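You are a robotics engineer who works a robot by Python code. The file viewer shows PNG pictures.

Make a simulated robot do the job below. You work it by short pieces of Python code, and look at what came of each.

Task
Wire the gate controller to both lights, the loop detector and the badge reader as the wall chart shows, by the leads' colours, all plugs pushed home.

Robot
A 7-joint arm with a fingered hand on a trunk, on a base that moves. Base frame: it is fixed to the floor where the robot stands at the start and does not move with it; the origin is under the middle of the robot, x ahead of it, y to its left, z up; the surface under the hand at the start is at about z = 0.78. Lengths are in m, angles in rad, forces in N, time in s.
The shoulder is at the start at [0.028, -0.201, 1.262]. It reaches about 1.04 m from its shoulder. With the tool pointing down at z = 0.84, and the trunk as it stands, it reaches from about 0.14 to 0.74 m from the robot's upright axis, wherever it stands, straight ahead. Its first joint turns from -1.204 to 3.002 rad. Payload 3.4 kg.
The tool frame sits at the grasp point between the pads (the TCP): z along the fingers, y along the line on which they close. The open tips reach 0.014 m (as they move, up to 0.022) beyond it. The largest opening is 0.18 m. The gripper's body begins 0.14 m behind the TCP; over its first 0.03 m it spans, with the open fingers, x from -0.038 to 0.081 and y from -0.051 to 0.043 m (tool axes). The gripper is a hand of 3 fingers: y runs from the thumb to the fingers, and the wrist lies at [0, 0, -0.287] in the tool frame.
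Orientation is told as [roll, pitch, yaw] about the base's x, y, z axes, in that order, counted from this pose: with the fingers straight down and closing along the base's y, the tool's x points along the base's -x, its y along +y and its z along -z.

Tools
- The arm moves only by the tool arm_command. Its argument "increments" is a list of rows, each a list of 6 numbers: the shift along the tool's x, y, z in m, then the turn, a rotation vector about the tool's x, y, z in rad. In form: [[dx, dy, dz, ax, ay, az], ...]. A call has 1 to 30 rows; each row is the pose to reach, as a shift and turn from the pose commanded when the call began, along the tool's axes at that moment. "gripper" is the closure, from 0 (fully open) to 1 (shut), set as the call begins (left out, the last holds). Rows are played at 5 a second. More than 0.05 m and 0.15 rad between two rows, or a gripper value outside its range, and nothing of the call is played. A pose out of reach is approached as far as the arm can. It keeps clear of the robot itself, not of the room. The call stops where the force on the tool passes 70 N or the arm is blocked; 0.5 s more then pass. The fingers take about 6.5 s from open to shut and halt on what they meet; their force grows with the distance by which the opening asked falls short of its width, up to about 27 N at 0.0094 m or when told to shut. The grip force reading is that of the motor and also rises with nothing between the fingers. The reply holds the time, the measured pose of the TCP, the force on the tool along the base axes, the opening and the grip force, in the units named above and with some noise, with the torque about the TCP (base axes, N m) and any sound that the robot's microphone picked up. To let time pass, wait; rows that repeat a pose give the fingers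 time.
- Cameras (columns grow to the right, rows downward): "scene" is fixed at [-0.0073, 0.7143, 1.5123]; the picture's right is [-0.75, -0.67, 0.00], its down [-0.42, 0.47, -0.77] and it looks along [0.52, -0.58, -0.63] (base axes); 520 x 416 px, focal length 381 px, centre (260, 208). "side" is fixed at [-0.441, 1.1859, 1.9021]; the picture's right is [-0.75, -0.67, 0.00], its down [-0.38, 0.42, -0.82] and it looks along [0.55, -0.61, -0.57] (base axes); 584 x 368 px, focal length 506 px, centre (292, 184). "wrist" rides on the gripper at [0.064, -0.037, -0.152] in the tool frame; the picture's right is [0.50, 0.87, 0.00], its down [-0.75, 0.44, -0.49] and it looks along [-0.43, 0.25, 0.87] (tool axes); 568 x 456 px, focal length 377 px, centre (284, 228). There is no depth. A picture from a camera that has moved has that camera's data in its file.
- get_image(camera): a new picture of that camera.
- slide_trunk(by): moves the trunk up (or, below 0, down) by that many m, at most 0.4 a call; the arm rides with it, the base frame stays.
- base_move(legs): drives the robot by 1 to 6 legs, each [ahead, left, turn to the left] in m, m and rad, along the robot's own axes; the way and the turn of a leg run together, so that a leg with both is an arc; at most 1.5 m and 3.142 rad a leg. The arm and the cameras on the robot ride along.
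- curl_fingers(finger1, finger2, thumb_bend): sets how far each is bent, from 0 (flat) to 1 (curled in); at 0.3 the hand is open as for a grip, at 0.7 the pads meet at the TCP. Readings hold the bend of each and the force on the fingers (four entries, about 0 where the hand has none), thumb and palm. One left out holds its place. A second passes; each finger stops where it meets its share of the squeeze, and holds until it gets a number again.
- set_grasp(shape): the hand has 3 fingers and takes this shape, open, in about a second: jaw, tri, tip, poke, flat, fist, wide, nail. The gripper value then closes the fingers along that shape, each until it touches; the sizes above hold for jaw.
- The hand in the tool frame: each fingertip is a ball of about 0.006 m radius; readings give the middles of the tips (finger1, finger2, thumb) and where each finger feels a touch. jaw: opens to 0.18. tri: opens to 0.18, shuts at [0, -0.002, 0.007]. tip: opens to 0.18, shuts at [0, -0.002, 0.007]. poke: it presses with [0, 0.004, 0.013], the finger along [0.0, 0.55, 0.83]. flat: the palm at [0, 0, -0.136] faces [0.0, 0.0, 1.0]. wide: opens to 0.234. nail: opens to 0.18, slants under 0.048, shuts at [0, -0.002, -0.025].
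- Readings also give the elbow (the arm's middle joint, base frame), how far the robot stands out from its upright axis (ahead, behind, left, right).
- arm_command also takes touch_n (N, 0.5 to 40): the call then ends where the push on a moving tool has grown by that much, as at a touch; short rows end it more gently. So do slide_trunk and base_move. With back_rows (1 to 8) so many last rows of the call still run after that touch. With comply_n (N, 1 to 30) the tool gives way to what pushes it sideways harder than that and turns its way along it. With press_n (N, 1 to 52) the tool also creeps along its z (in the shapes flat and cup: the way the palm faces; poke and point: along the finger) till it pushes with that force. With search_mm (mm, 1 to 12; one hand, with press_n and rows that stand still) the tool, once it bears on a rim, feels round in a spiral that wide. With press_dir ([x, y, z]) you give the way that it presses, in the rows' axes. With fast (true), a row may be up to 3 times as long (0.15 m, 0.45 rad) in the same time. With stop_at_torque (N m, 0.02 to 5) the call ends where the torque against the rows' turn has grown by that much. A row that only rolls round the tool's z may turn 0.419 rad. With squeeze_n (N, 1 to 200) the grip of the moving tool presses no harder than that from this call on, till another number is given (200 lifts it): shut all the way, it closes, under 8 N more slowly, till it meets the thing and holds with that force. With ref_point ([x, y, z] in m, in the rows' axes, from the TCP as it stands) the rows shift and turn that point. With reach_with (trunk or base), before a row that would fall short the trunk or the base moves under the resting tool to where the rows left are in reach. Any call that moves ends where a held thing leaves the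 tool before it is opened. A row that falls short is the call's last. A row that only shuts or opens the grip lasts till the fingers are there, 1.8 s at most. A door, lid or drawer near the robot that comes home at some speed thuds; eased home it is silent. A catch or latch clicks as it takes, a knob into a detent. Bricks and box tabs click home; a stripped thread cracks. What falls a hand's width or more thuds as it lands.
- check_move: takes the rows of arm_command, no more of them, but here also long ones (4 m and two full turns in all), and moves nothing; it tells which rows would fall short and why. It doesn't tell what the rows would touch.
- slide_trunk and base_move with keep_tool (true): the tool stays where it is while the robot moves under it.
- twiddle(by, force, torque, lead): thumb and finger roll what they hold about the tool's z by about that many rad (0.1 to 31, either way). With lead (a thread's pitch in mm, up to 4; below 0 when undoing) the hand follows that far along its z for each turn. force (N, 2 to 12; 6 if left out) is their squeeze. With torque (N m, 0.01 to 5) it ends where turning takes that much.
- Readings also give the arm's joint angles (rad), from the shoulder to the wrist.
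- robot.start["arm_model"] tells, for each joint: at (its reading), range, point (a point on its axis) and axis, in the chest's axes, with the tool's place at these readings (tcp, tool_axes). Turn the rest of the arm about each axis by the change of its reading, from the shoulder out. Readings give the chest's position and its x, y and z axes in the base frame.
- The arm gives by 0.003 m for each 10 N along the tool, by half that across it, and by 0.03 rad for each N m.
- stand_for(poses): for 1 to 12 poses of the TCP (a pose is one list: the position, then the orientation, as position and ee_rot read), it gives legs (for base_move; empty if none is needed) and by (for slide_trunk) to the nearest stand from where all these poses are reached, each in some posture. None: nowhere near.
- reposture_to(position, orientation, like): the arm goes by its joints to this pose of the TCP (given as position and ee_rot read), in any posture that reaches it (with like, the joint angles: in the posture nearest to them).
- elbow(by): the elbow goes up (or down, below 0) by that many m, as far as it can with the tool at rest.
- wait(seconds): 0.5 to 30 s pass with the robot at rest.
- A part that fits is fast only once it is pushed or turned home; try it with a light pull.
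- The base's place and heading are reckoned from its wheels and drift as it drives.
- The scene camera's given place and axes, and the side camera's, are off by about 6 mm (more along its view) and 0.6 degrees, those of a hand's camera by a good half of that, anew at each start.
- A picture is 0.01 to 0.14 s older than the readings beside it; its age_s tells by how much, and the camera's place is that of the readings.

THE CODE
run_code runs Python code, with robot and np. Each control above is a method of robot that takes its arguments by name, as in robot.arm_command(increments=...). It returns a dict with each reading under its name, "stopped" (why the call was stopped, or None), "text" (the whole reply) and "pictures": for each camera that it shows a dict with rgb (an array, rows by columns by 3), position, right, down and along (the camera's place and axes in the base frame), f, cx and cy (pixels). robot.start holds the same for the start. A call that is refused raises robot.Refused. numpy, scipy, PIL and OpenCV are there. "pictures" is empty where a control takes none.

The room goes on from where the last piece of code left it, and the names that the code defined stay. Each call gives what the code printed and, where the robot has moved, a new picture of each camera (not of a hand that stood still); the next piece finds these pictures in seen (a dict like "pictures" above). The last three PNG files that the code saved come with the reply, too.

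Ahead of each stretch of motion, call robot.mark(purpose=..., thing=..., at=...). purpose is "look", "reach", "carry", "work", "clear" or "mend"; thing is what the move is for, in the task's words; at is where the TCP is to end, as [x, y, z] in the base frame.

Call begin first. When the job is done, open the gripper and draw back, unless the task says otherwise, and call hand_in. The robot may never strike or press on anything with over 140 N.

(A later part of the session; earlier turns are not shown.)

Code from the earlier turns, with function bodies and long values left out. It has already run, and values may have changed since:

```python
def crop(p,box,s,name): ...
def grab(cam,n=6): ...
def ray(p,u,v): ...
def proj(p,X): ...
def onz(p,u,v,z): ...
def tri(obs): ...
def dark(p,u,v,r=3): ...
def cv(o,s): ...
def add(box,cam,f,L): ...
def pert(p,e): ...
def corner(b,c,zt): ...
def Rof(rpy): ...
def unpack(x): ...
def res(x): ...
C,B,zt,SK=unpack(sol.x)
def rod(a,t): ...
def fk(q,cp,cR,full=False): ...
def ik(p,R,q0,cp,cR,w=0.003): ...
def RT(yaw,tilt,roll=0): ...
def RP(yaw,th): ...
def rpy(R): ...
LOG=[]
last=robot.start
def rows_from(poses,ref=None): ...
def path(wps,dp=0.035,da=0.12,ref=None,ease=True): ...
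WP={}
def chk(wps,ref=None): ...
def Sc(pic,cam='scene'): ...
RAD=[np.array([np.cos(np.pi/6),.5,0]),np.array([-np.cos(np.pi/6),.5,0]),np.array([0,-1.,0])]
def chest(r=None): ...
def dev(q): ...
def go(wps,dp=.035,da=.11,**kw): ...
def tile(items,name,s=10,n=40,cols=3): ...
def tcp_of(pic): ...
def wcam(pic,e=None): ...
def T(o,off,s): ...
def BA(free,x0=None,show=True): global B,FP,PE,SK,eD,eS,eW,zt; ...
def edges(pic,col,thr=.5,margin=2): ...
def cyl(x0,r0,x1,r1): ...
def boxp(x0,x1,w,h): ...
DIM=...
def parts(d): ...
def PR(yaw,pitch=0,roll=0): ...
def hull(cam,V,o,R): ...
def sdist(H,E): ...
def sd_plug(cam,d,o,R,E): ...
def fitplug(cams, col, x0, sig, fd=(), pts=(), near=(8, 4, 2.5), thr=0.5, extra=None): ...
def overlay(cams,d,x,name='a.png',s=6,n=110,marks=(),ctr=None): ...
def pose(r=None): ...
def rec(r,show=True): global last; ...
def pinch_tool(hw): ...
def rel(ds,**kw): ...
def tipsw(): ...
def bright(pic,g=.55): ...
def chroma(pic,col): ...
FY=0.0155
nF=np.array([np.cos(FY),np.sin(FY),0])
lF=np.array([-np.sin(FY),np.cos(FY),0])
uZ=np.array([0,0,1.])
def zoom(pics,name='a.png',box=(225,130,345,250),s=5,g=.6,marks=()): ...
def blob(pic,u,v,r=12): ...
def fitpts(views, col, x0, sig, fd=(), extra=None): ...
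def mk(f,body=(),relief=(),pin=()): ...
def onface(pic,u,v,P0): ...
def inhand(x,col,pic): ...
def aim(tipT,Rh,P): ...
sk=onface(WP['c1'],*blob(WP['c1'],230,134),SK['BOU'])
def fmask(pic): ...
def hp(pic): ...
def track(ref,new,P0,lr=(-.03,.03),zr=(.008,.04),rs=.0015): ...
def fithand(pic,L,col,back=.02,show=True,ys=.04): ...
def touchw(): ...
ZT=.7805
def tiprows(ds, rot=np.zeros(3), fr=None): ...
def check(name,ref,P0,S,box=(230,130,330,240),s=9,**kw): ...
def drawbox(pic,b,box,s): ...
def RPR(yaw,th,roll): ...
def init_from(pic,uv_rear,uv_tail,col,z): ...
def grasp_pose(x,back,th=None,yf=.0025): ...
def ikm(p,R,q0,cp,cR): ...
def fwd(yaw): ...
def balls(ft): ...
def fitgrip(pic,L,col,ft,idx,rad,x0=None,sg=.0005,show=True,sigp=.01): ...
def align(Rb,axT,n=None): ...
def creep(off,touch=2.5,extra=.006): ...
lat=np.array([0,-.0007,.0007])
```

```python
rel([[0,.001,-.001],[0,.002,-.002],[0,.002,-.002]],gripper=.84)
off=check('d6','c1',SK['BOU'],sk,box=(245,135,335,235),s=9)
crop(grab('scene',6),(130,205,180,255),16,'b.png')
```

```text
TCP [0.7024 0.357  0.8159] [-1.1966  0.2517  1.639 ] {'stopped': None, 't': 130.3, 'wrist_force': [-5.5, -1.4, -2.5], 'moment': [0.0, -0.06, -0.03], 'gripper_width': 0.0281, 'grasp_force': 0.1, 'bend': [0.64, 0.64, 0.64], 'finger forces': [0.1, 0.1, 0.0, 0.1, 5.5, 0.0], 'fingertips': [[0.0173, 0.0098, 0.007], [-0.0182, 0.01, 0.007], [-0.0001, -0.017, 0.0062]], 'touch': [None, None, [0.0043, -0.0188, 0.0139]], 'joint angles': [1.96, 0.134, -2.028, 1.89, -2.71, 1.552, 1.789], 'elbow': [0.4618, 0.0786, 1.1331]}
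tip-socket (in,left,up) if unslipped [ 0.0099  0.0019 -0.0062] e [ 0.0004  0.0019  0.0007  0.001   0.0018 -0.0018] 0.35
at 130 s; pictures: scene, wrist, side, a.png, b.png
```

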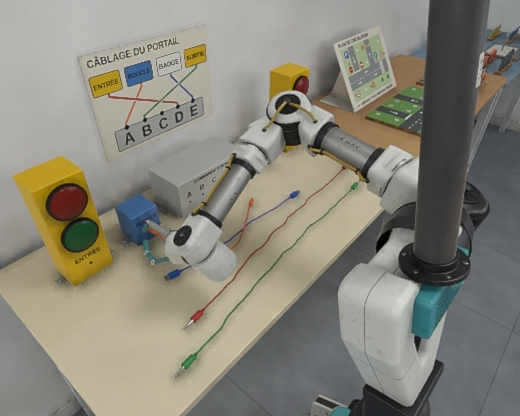

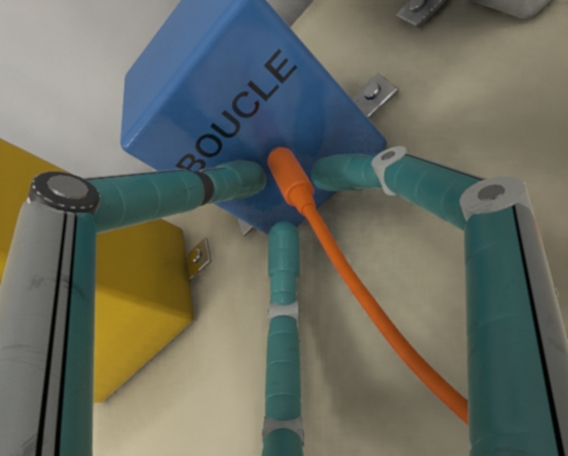

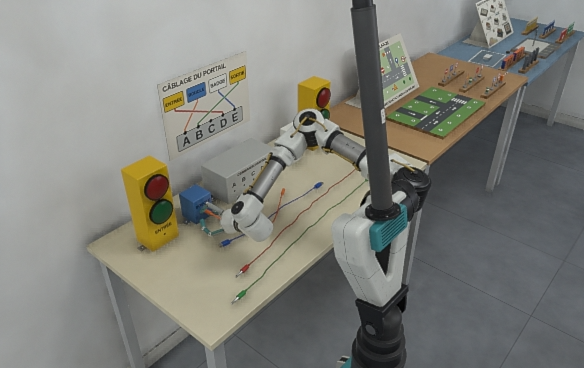

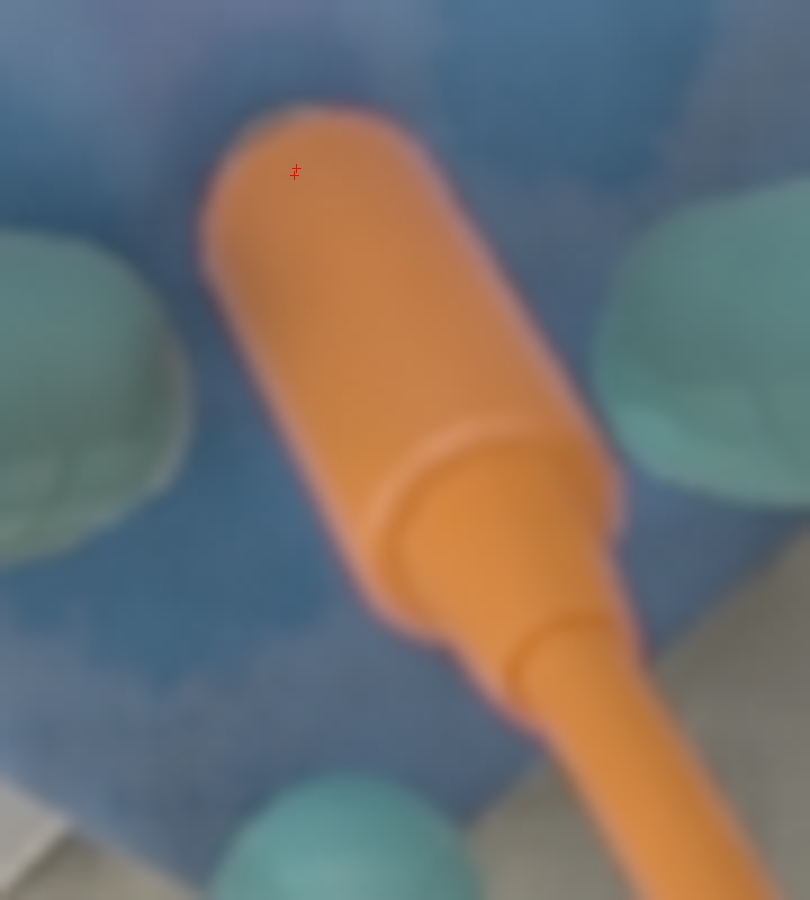

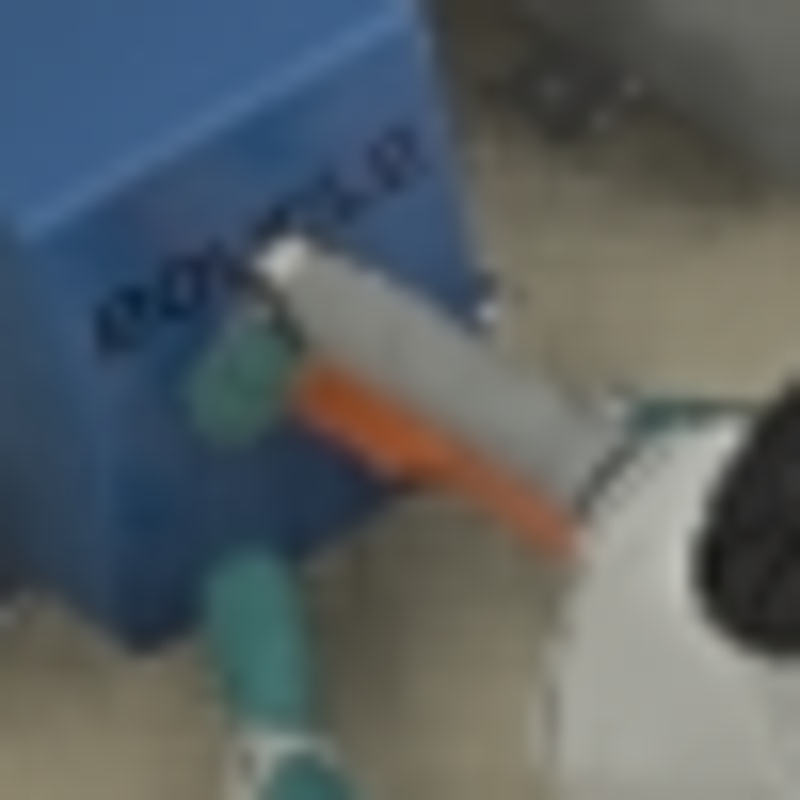

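```python
f9=T((245,135),(0,0),9)
L=mk(f9,[(335,104),(250,135),(200,235),(415,140),(500,275),(590,425),(627,495),(230,330),(300,465),(375,605),(425,640)],[(642,660),(530,730),(480,682),(625,590)])
pt,e,_=track(WP['c1'],WP['d6'],SK['BOU']);S=sk-e[:3]
def fitin(pic,L,col,S,show=True):
    x,_=fitpts([(wcam(pic),L)],col,np.r_[S-nF*.003,FY,0,0],[.02,.005,.005,.05,.05,.03 if col=='b' else .001],extra=lambda o,R:((S-o)@R)[1:]/.0003)
    print('gap',(S-x[:3])@nF)
    if show:overlay([wcam(pic)],DIM[col],x,s=7,n=130,name='b.png')
    return x
x=fitin(WP['d6'],L,'o',S)
```

```text
fit [0.7182 0.3472 0.8232 0.0207 0.0403 0.    ] {} rms 0.76 sd [0.0009 0.0002 0.0005 0.008  0.0188 0.001 ]
gap 0.004101006566292747
at 130 s; pictures: b.png
```

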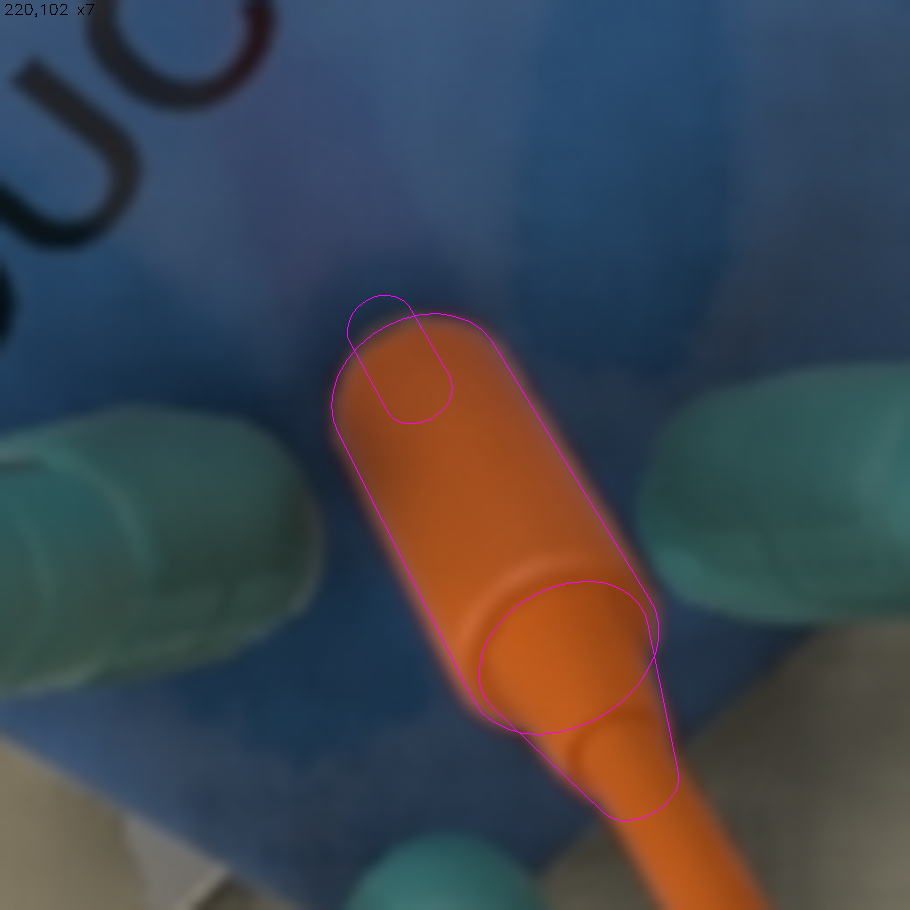

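```python
DIM['o'].update(r=.006)
Rh=RPR(FY,np.radians(70),-.15);c=S-nF*(.004+.019)-uZ*.0005;tg=c-Rh@np.array([-.0003,0,.008])
p,R=pose();ref=(p+np.array([.0018,0,-.0005]),R)
robot.mark(purpose='work',thing='orange plug home into the loop detector',at=[float(a) for a in tg+nF*.004])
rec(robot.arm_command(increments=rows_from(path([(tg,Rh)],dp=.006,da=.06,ref=ref),ref=ref),gripper=.89))
tipT=np.array([0,0,.008]);off=check('d7','c1',SK['BOU'],sk)
lat=-lF*(off[1]+.0003)-uZ*(off[2]+.0005)
rel([lat]*3,gripper=1,squeeze_n=18)
off=check('d8','c1',SK['BOU'],sk)
```

```text
TCP [0.6924 0.3485 0.8243] [-1.215   0.1476  1.5896] {'stopped': None, 't': 131.8, 'wrist_force': [-0.8, -0.3, -0.4], 'moment': [-0.01, 0.01, 0.0], 'gripper_width': 0.0194, 'grasp_force': 0.0, 'bend': [0.65, 0.66, 0.66], 'finger forces': [0.0, 0.0, 0.0, 0.0, 0.0, 0.0], 'fingertips': [[0.0148, 0.0082, 0.0079], [-0.0139, 0.0079, 0.0067], [-0.0002, -0.0167, 0.0076]], 'joint angles': [1.946, 0.169, -1.997, 1.944, -2.733, 1.604, 1.878], 'elbow': [0.4627, 0.0644, 1.1313]}
tip-socket (in,left,up) if unslipped [-0.0226  0.0005 -0.0017] e [ 0.0002  0.0013  0.0002 -0.0012  0.0007 -0.0001] 0.36
TCP [0.6917 0.3472 0.8261] [-1.2151  0.1502  1.5893] {'stopped': None, 't': 132.9, 'wrist_force': [0.4, -0.3, 1.3], 'mean force': [0.21, 0.14, 0.37], 'moment': [-0.01, -0.04, -0.02], 'gripper_width': 0.0077, 'grasp_force': 18.6, 'bend': [0.69, 0.69, 0.69], 'finger forces': [12.2, 10.1, 0.0, 0.0, 0.0, 0.1], 'fingertips': [[0.0079, 0.002, 0.0062], [-0.0094, 0.0031, 0.006], [0.0003, -0.0046, 0.0037]], 'touch': [[0.0058, 0.002, 0.0105], [-0.0053, 0.0032, 0.0112], None], 'joint angles': [1.95, 0.171, -1.995, 1.95, -2.73, 1.604, 1.878], 'elbow': [0.4607, 0.0635, 1.1304]}
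tip-socket (in,left,up) if unslipped [-0.0236 -0.0005  0.0002] e [ 0.0003  0.0017  0.0006  0.0007  0.0004 -0.0009] 0.31
at 134 s; pictures: scene, wrist, side, a.png
```

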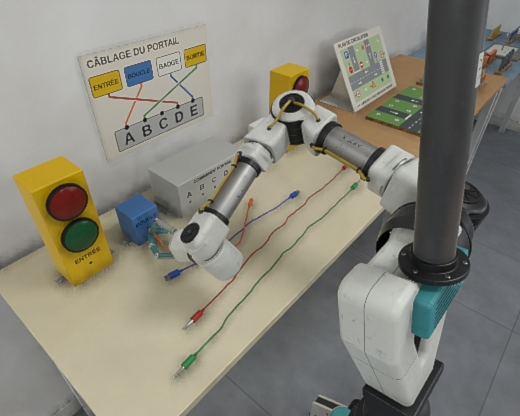

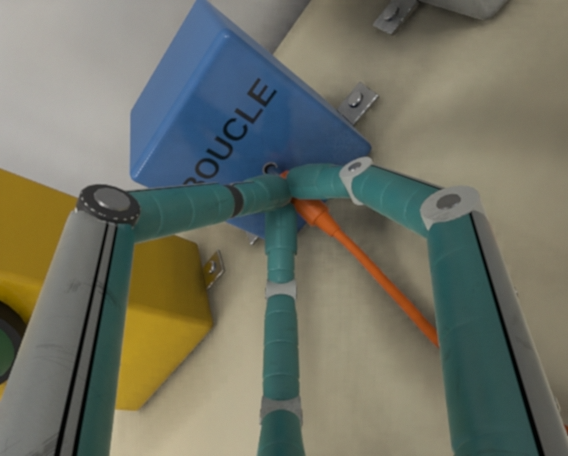

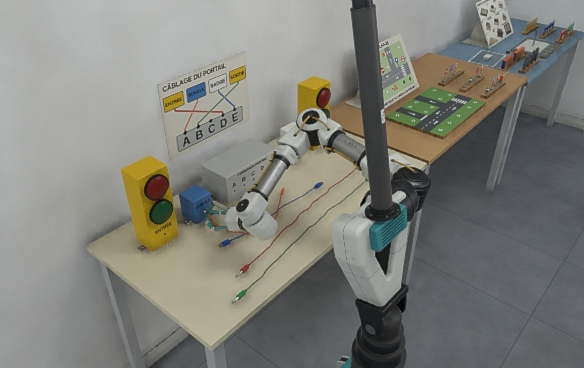

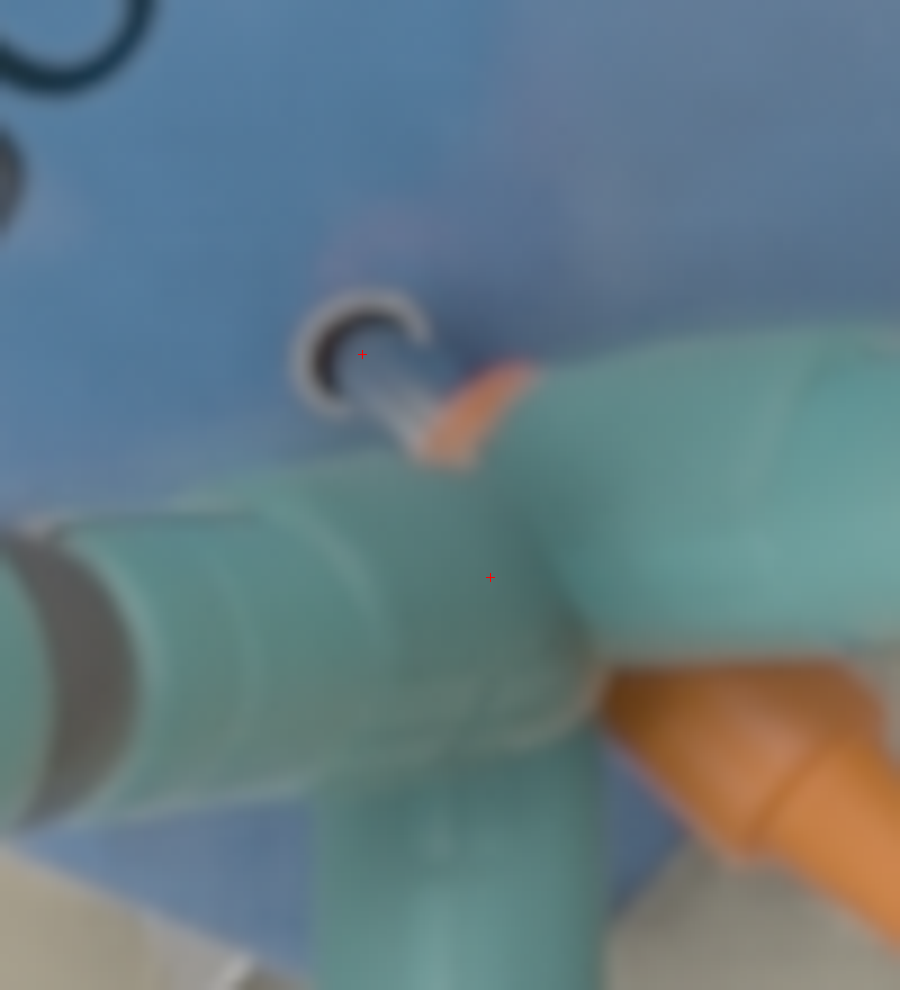

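```python
zoom([WP['d7'],WP['d8']],box=(245,145,345,245),s=7)
```

```text
at 134 s; pictures: a.png
```

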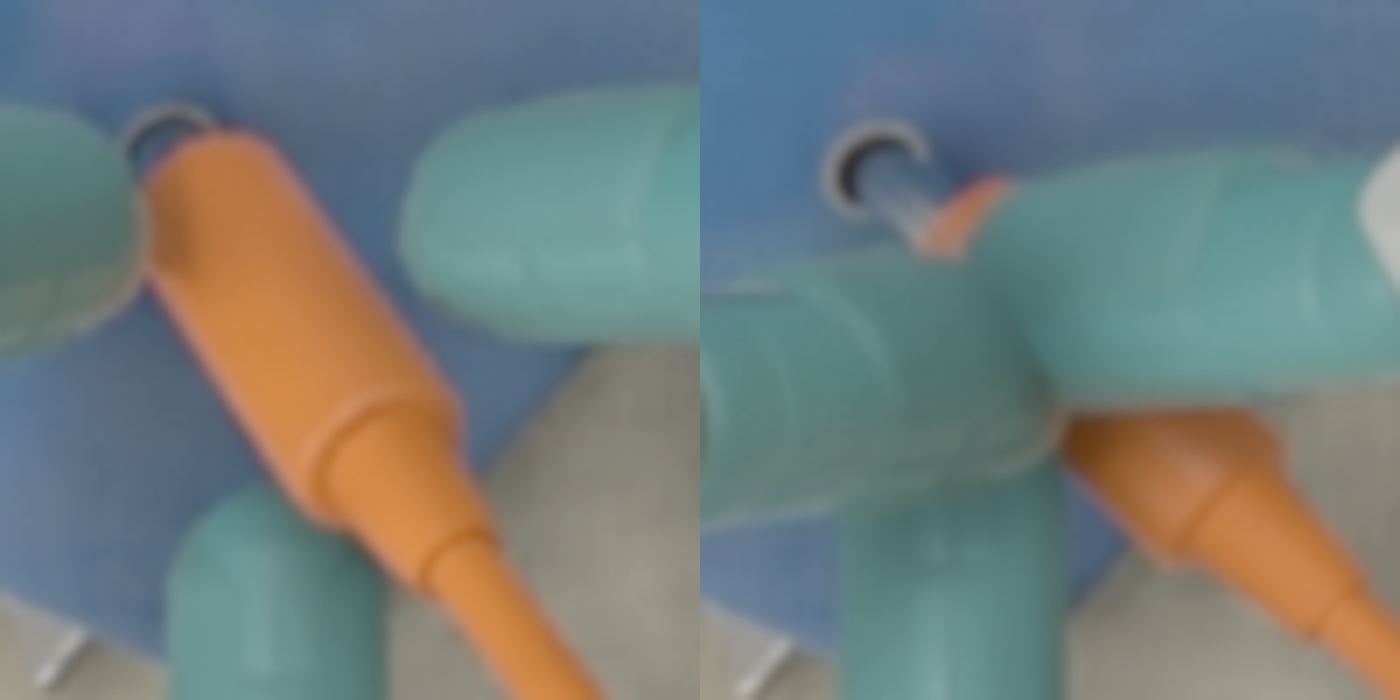

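```python
p,R=pose();R2=RP(0.05,np.radians(52));tg=np.array([.678,.322,.808])
robot.mark(purpose='mend',thing='left plug of the orange lead, came out of the socket',at=[.678,.322,.799])
go([(p-nF*.010,R),(tg+[0,.008,.012],RPR(.04,np.radians(57),-.04)),(tg,R2)],dp=.007,da=.07)
rel([[0,0,-s] for s in np.arange(.0015,.0136,.0015)],touch_n=2.5)
rel([[0,0,0]]*2,gripper=.89,squeeze_n=200)
WP['s6']=grab('wrist',8)
p,R=pose();xs=np.r_[p[0]+.018,p[1],ZT+.006,.05,0,0]
x,_=fitplug([wcam(WP['s6'])],'o',xs,[.005,.005,.0001,.3,.002,.001],near=(20,12,8,4,2.5))
overlay([wcam(WP['s6'])],DIM['o'],x,s=7,n=140,marks=tipsw());print(tipsw())
```

```text
TCP [0.6887 0.3471 0.8259] [-1.2143  0.1491  1.5886] {'stopped': 'stopped in row 1: the held thing left the tool; the commanded pose is now the measured one', 't': 134.3, 'wrist_force': [-0.7, 0.2, 0.7], 'moment': [0.01, 0.0, 0.03], 'gripper_width': 0.0, 'grasp_force': 2.2, 'bend': [0.69, 0.69, 0.7], 'finger forces': [0.1, 0.1, 0.0, 0.0, 0.0, 0.0], 'fingertips': [[0.0066, 0.0029, 0.0093], [-0.0065, 0.0029, 0.0081], [0.0, -0.0037, 0.0073]], 'joint angles': [1.948, 0.171, -1.993, 1.958, -2.73, 1.614, 1.881], 'elbow': [0.4627, 0.0632, 1.128], 'stopped in row 1': 'the held thing left the tool; the commanded pose is now the measured one'}
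TCP [0.6883 0.3472 0.8121] [-1.2162  0.1485  1.5902] {'stopped': None, 't': 137.0, 'wrist_force': [-1.3, 0.7, 0.8], 'moment': [-0.01, -0.04, 0.02], 'gripper_width': 0.0036, 'grasp_force': 0.0, 'bend': [0.69, 0.69, 0.69], 'finger forces': [0.9, 0.9, 0.0, 0.0, 0.1, 0.1], 'fingertips': [[0.0077, 0.0047, 0.0083], [-0.0073, 0.0039, 0.0078], [-0.0004, -0.0067, 0.0058]], 'touch': [[0.0048, 0.0057, 0.0118], [-0.0051, 0.007, 0.0123], None], 'joint angles': [1.923, 0.164, -2.007, 1.948, -2.754, 1.616, 1.892], 'elbow': [0.4643, 0.0656, 1.1173]}
TCP [0.6886 0.347  0.8117] [-1.2156  0.1485  1.5902] {'stopped': None, 't': 138.0, 'wrist_force': [-0.2, 0.5, -0.2], 'mean force': [-0.02, -0.04, 0.41], 'moment': [0.03, -0.05, 0.01], 'gripper_width': 0.0202, 'grasp_force': 0.0, 'bend': [0.65, 0.65, 0.66], 'finger forces': [0.0, 0.0, 0.0, 0.0, 0.2, 0.0], 'fingertips': [[0.0138, 0.009, 0.007], [-0.0148, 0.0088, 0.0072], [0.0005, -0.0169, 0.0074]], 'joint angles': [1.923, 0.164, -2.007, 1.948, -2.754, 1.616, 1.892], 'elbow': [0.4643, 0.0656, 1.1173]}
fit [0.6966 0.3491 0.7865 0.0963 0.0005 0.    ] bias 0.04 {} n [65] rms 1.15 sd [0.0004 0.0001 0.0001 0.0049 0.002  0.001 ]
[[0.6924 0.3319 0.803 ]
 [0.6921 0.3602 0.7989]
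 [0.7014 0.3488 0.8249]]
at 138 s; pictures: scene, wrist, side, a.png
```

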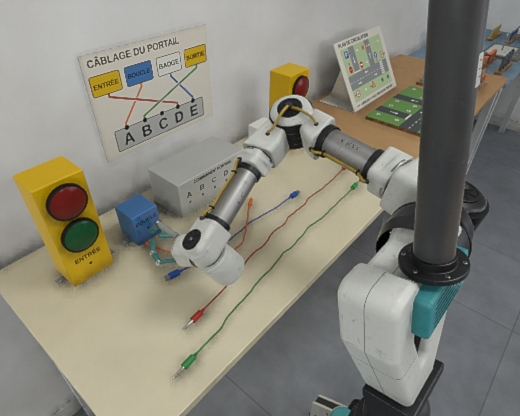

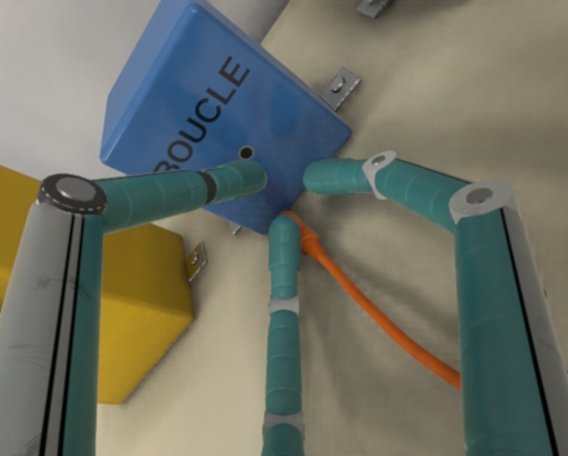

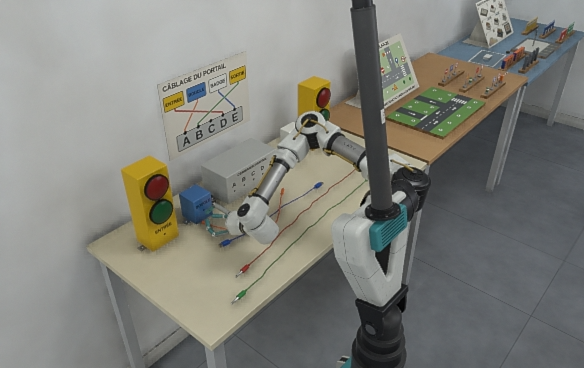

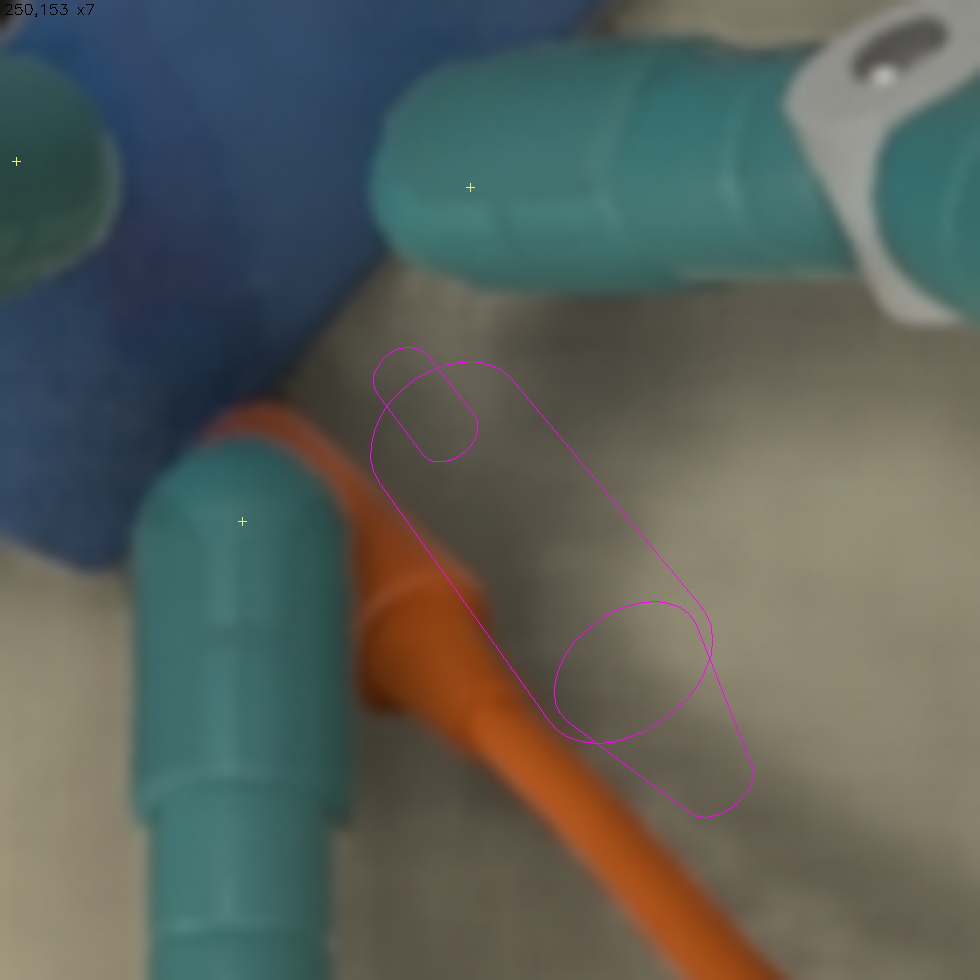

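```python
L=mk(T((250,153),(0,0),7),[(265,402),(210,430),(310,425),(400,510),(478,590),(490,615),(385,712)],[(537,712),(475,755),(515,665),(435,727)])
x,_=fitpts([(wcam(WP['s6']),L)],'o',[.705,.362,ZT+.006,.2,0,0],[.01,.01,.0001,.3,.002,.001])
overlay([wcam(WP['s6'])],DIM['o'],x,s=7,n=140)
def go(wps,dp=.035,da=.11,**kw):
    rows=rows_from(path(wps,dp=dp,da=da));assert len(rows)<=30,len(rows)
    c=robot.check_move(increments=rows)['text']
    if not c.startswith('every row'): print(c);raise RuntimeError('short')
    r=rec(robot.arm_command(increments=rows,**kw))
    if r['stopped'] and 'touch_n' not in kw: raise RuntimeError(r['stopped'])
    return r
gp,gR=grasp_pose(x,.031,np.radians(54));print(gp)
for i in(0,1):print(gp+gR@(RAD[i]*.062+[0,0,-.068]))
```

```text
fit [ 0.7113  0.3656  0.7865  0.2449 -0.0002 -0.    ] {} rms 0.6 sd [0.0003 0.0002 0.0001 0.0063 0.002  0.001 ]
[0.6776 0.3568 0.7974]
[0.6196 0.2869 0.8123]
[0.5936 0.3911 0.8123]
at 138 s; pictures: a.png
```

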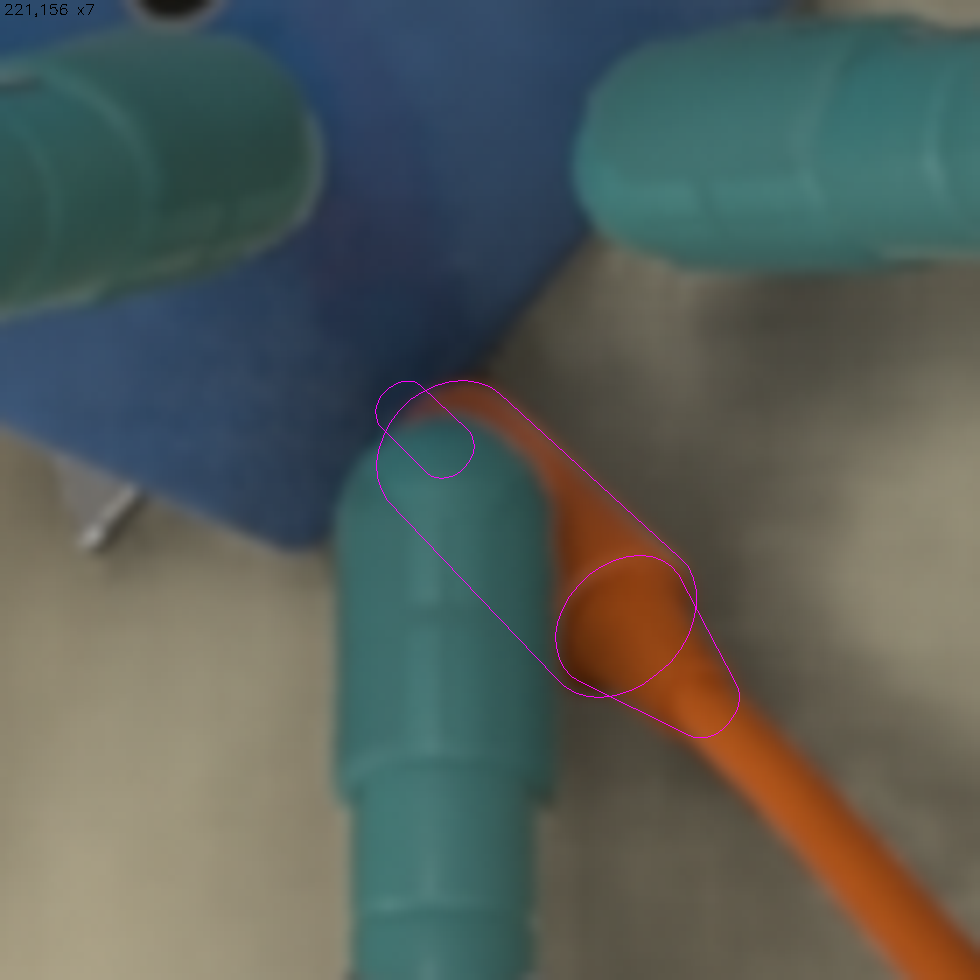

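```python
TH=np.radians(55)
gp,gR=grasp_pose(x,.030)
robot.mark(purpose='reach',thing='left plug of the orange lead',at=[float(a) for a in gp])
p,R=pose()
go([(gp+[0,0,.016],gR),(gp+[0,0,.005],gR)],dp=.008,da=.08)
WP['s7']=grab('wrist',6)
x,_=fitplug([wcam(WP['s7'])],'o',x,[.003,.003,.0001,.3,.002,.001],near=(6,4,2.5))
overlay([wcam(WP['s7'])],DIM['o'],x,s=7,n=140,marks=tipsw());print(tipsw(),grasp_pose(x,.030)[0]-last['p'])
```

```text
TCP [0.6782 0.3571 0.8033] [-0.9606  0.0011  1.8096] {'stopped': None, 't': 139.8, 'wrist_force': [-0.4, -0.4, 0.5], 'moment': [0.01, 0.01, -0.03], 'gripper_width': 0.0203, 'grasp_force': 0.0, 'bend': [0.66, 0.66, 0.66], 'finger forces': [0.0, 0.1, 0.0, 0.0, 0.0, 0.1], 'fingertips': [[0.0138, 0.009, 0.007], [-0.0138, 0.0081, 0.007], [0.0005, -0.0169, 0.0074]], 'joint angles': [1.984, 0.375, -1.939, 1.986, -2.548, 1.183, 1.724], 'elbow': [0.4446, -0.0091, 1.1381]}
fit [ 0.7105  0.365   0.7865  0.2322 -0.     -0.    ] bias -0.35 {} n [165] rms 0.4 sd [0.0001 0.0001 0.0001 0.0025 0.002  0.001 ]
[[0.682  0.3438 0.7919]
 [0.676  0.3708 0.7926]
 [0.6936 0.3604 0.8129]] [-0.0006 -0.0003 -0.006 ]
at 140 s; pictures: scene, wrist, side, a.png
```

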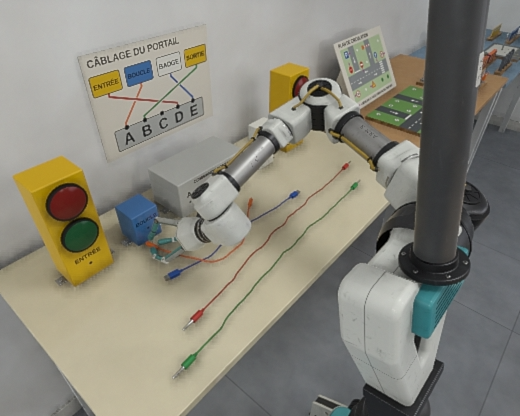

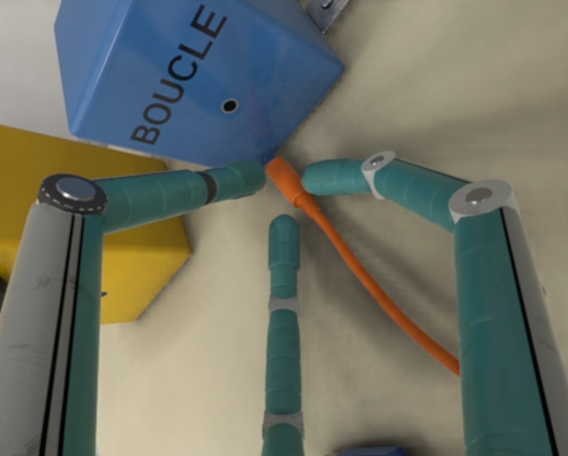

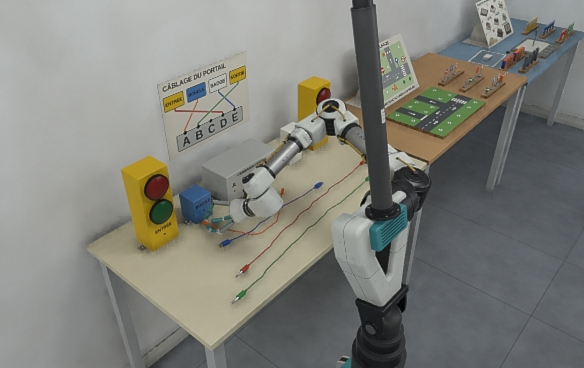

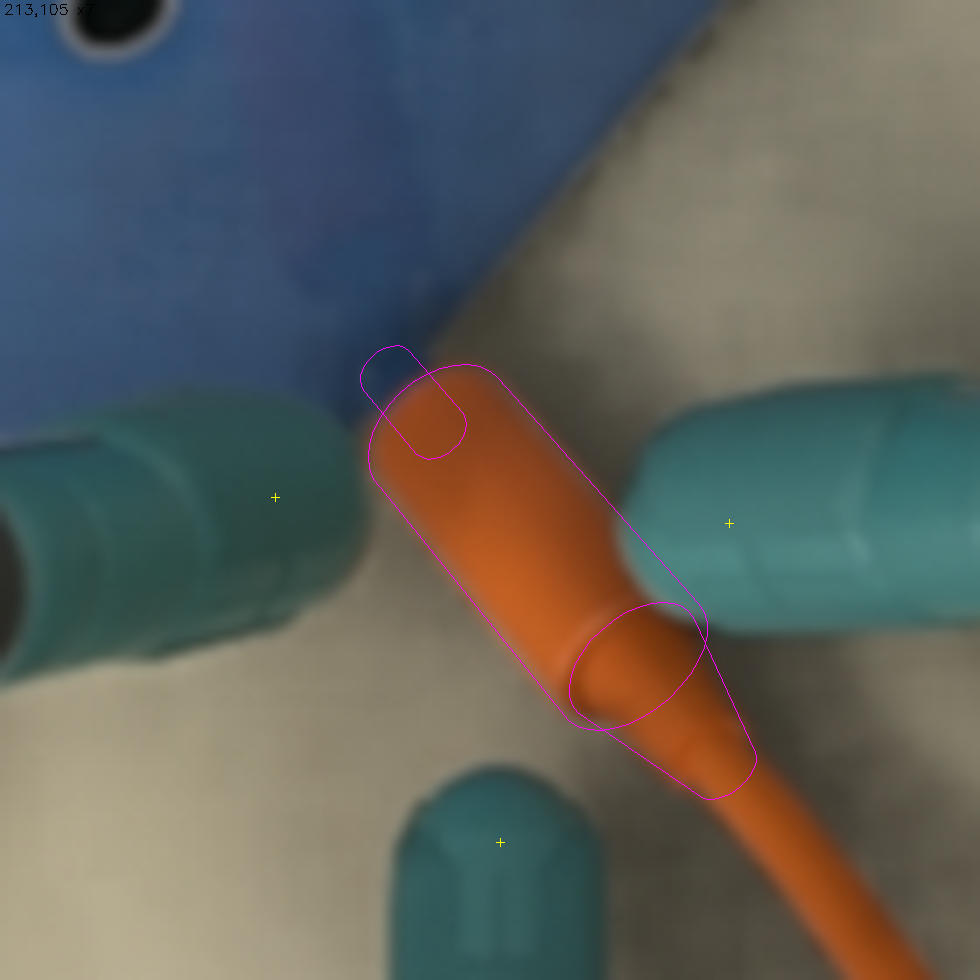

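```python
d=np.r_[np.array([-.0006,-.0003,0]),0,0,-.005]
rel([d+[0,0,-s,0,0,0] for s in np.arange(.0015,.0166,.0015)],touch_n=8,gripper=.937);print(tipsw(),touchw())
rec(robot.curl_fingers(finger1=0.725,finger2=0.725));print(tipsw(),touchw())
WP['s8']=grab('wrist',8)
zoom([WP['s8']],box=(220,120,340,240),s=8)
```

```text
TCP [0.677  0.3571 0.7962] [-0.9647  0.0004  1.8106] {'stopped': "stopped in row 11: the force on the tool changed by as much as was asked; the commanded pose now lies on the row's line, as far along as the tool got", 't': 142.6, 'wrist_force': [1.1, 0.4, 6.5], 'moment': [-0.04, -0.01, 0.01], 'gripper_width': 0.0098, 'grasp_force': 0.0, 'bend': [0.68, 0.68, 0.67], 'finger forces': [3.3, 2.7, 0.0, 0.1, 0.1, 0.0], 'fingertips': [[0.01, 0.0062, 0.0082], [-0.0101, 0.0063, 0.0073], [-0.0004, -0.0122, 0.0073]], 'touch': [[0.0166, 0.0135, 0.0084], [-0.0169, 0.0147, 0.0076], None], 'joint angles': [1.969, 0.368, -1.95, 1.979, -2.571, 1.183, 1.737], 'elbow': [0.4434, -0.01, 1.1381], 'stopped in row 11': "the force on the tool changed by as much as was asked; the commanded pose now lies on the row's line, as far along as the tool got"}
[[0.6825 0.3481 0.7864]
 [0.6769 0.3675 0.7868]
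 [0.6894 0.3606 0.802 ]] [array([0.6801, 0.3408, 0.7803]), array([0.6709, 0.373 , 0.7798]), None]
TCP [0.6767 0.3572 0.7928] [-0.9613 -0.0014  1.8116] {'stopped': None, 't': 143.6, 'wrist_force': [-1.4, -0.2, -0.3], 'mean force': [-0.67, -0.23, 1.78], 'moment': [0.0, 0.03, -0.01], 'gripper_width': 0.001, 'grasp_force': 5.5, 'bend': [0.7, 0.7, 0.67], 'finger forces': [5.6, 6.0, 0.0, 0.1, 0.0, 0.0], 'fingertips': [[0.0084, 0.0017, 0.0062], [-0.0068, 0.0012, 0.0068], [-0.0004, -0.0122, 0.0073]], 'touch': [[0.0037, 0.0034, 0.0074], [-0.0044, 0.0033, 0.0083], None], 'joint angles': [1.967, 0.37, -1.951, 1.983, -2.573, 1.183, 1.738], 'elbow': [0.4481, -0.0103, 1.1371]}
[[0.6827 0.35   0.7879]
 [0.6799 0.365  0.788 ]
 [0.6892 0.3607 0.7987]] [array([0.6816, 0.3546, 0.7858]), array([0.6805, 0.3626, 0.7854]), None]
at 144 s; pictures: scene, wrist, side, a.png
```

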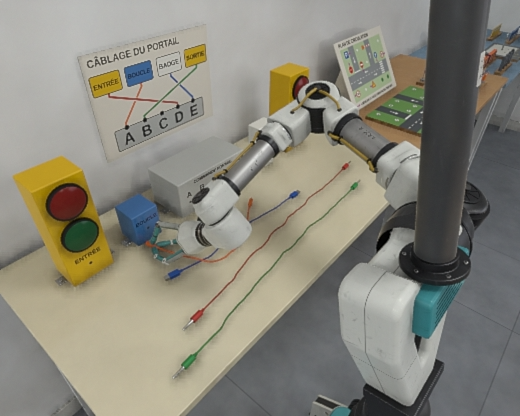

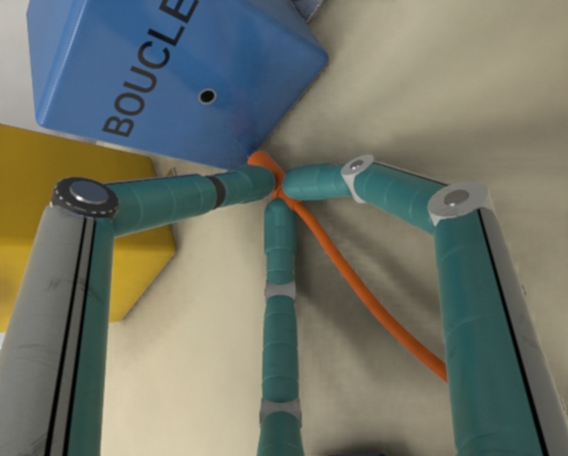

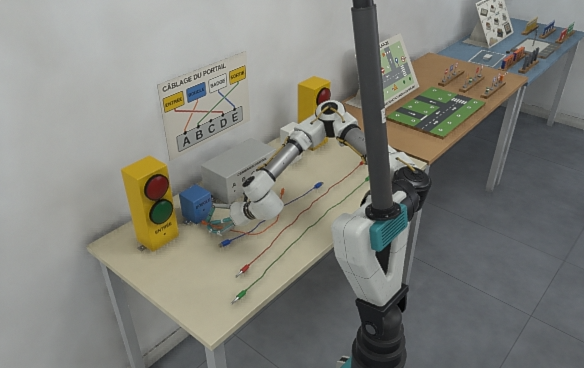

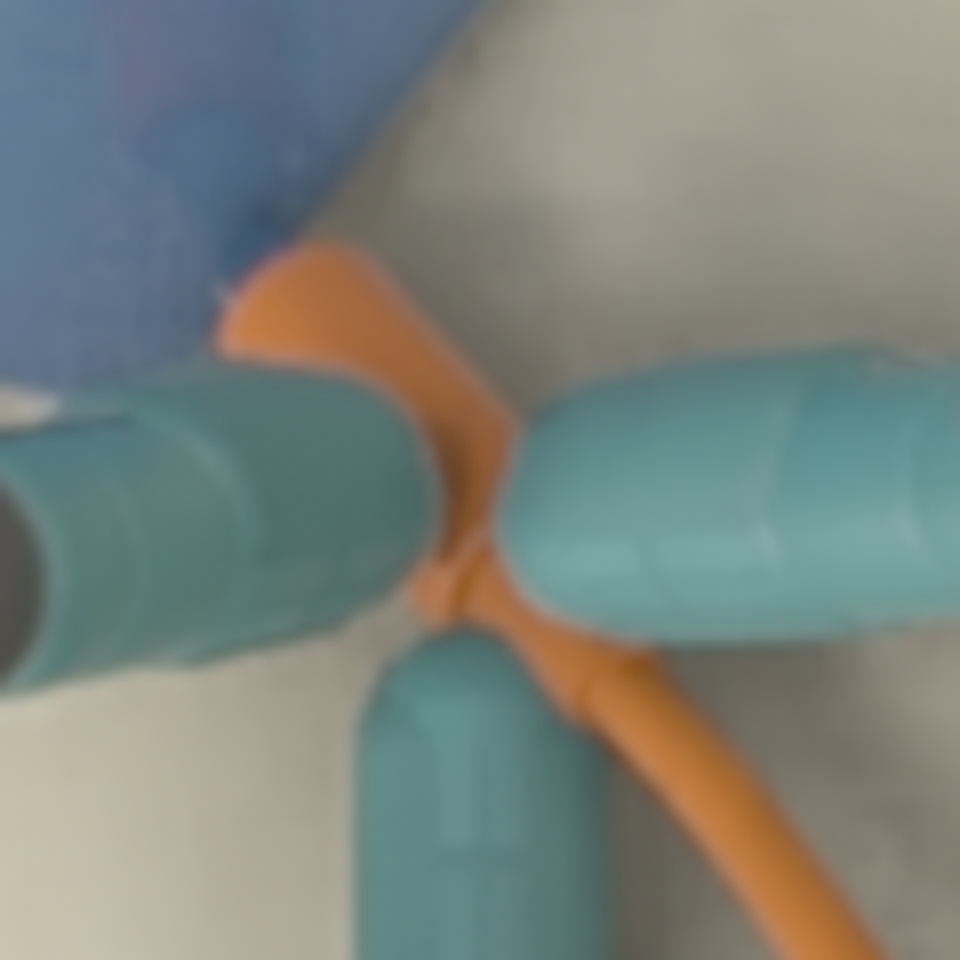

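```python
p,R=pose();Rs_=RP(FY-.02,TH);tgt=sk-nF*(.046+.012)+[0,0,.007]
robot.mark(purpose='carry',thing='left plug of the orange lead, to the loop detector',at=[float(a) for a in tgt])
r=go([(p+[-.008,-.002,.008],R),(tgt,Rs_)],dp=.007,da=.07)
WP['f1']=grab('wrist',8)
zoom([WP['f1']],box=(220,110,340,230),s=8,marks=[sk])
```

```text
TCP [0.6652 0.3498 0.8299] [-0.9641  0.0025  1.5645] {'stopped': None, 't': 145.7, 'wrist_force': [1.2, -0.3, -0.2], 'moment': [0.02, 0.0, 0.0], 'gripper_width': 0.0013, 'grasp_force': 5.5, 'bend': [0.7, 0.7, 0.67], 'finger forces': [5.3, 5.5, 0.1, 0.1, 0.0, 0.0], 'fingertips': [[0.0084, 0.0017, 0.0062], [-0.0068, 0.0012, 0.0068], [-0.0004, -0.0122, 0.0073]], 'touch': [[0.0045, 0.0028, 0.0083], [-0.0027, 0.0024, 0.0082], None], 'joint angles': [1.995, 0.264, -1.868, 1.955, -2.435, 1.47, 1.855], 'elbow': [0.4524, 0.0312, 1.1507]}
at 146 s; pictures: scene, wrist, side, a.png
```

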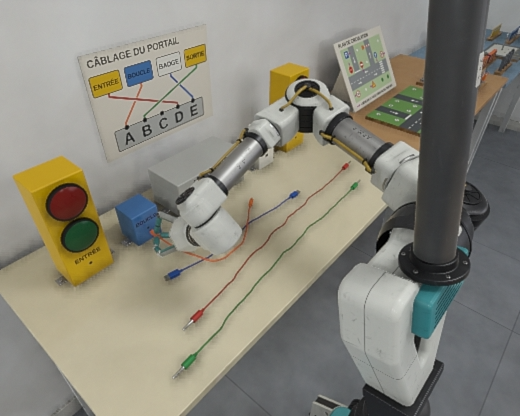

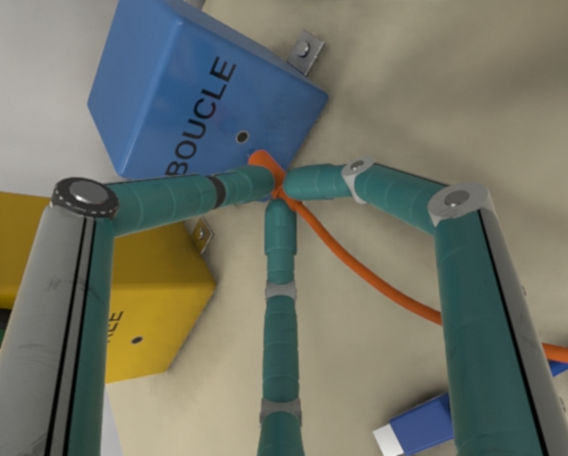

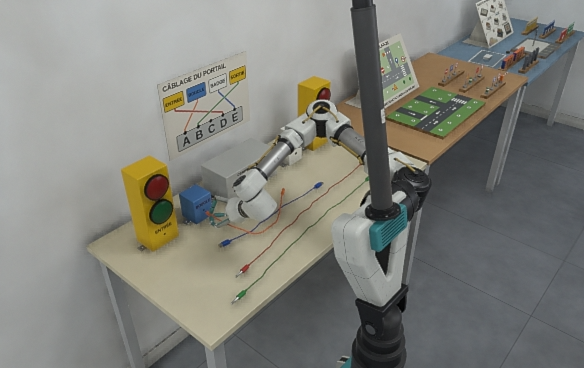

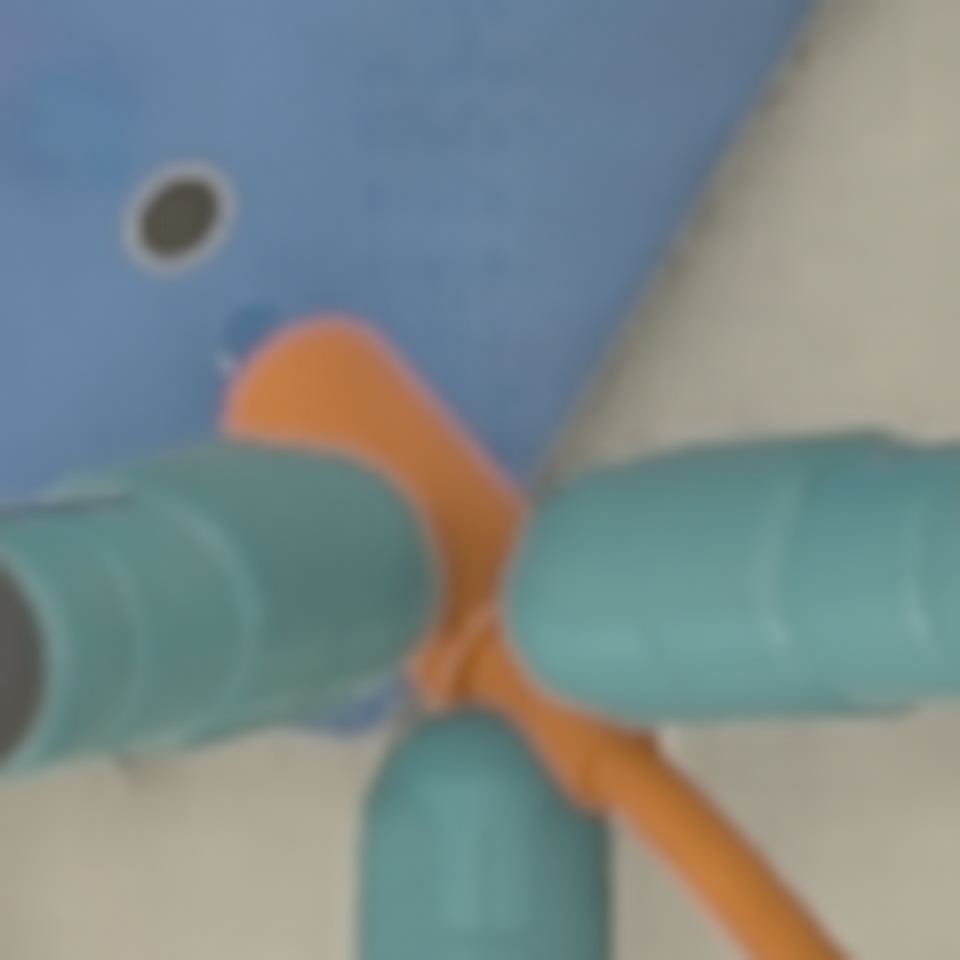

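```python
L=mk(T((220,110),(0,0),8),[(330,312),(265,340),(222,420),(378,333),(450,412),(515,485),(408,672),(440,703)],[(662,745),(592,808)],[(262,303),(222,340),(235,312)])
x=fithand(WP['f1'],L,'o',back=.033,ys=.015)
tipT,RpT=inhand(x,'o',WP['f1'])
off=check('f1','c1',SK['BOU'],sk,box=(220,110,340,230),s=8)
```

```text
fit [ 0.7004  0.3491  0.8241  0.0071 -0.0146  0.    ] {} rms 0.35 sd [0.0008 0.0003 0.0007 0.0074 0.0127 0.001 ]
fingers mid in plug frame [-0.0307  0.      0.0005] thumb [-0.0224  0.0011  0.0114] yaw rel 0.013412398666874869
tip-socket (in,left,up) if unslipped [-0.0138  0.0009  0.0011] e [ 0.0002  0.0009  0.0007 -0.0006  0.0015 -0.0008] 0.16
at 146 s; pictures: b.png, a.png
```

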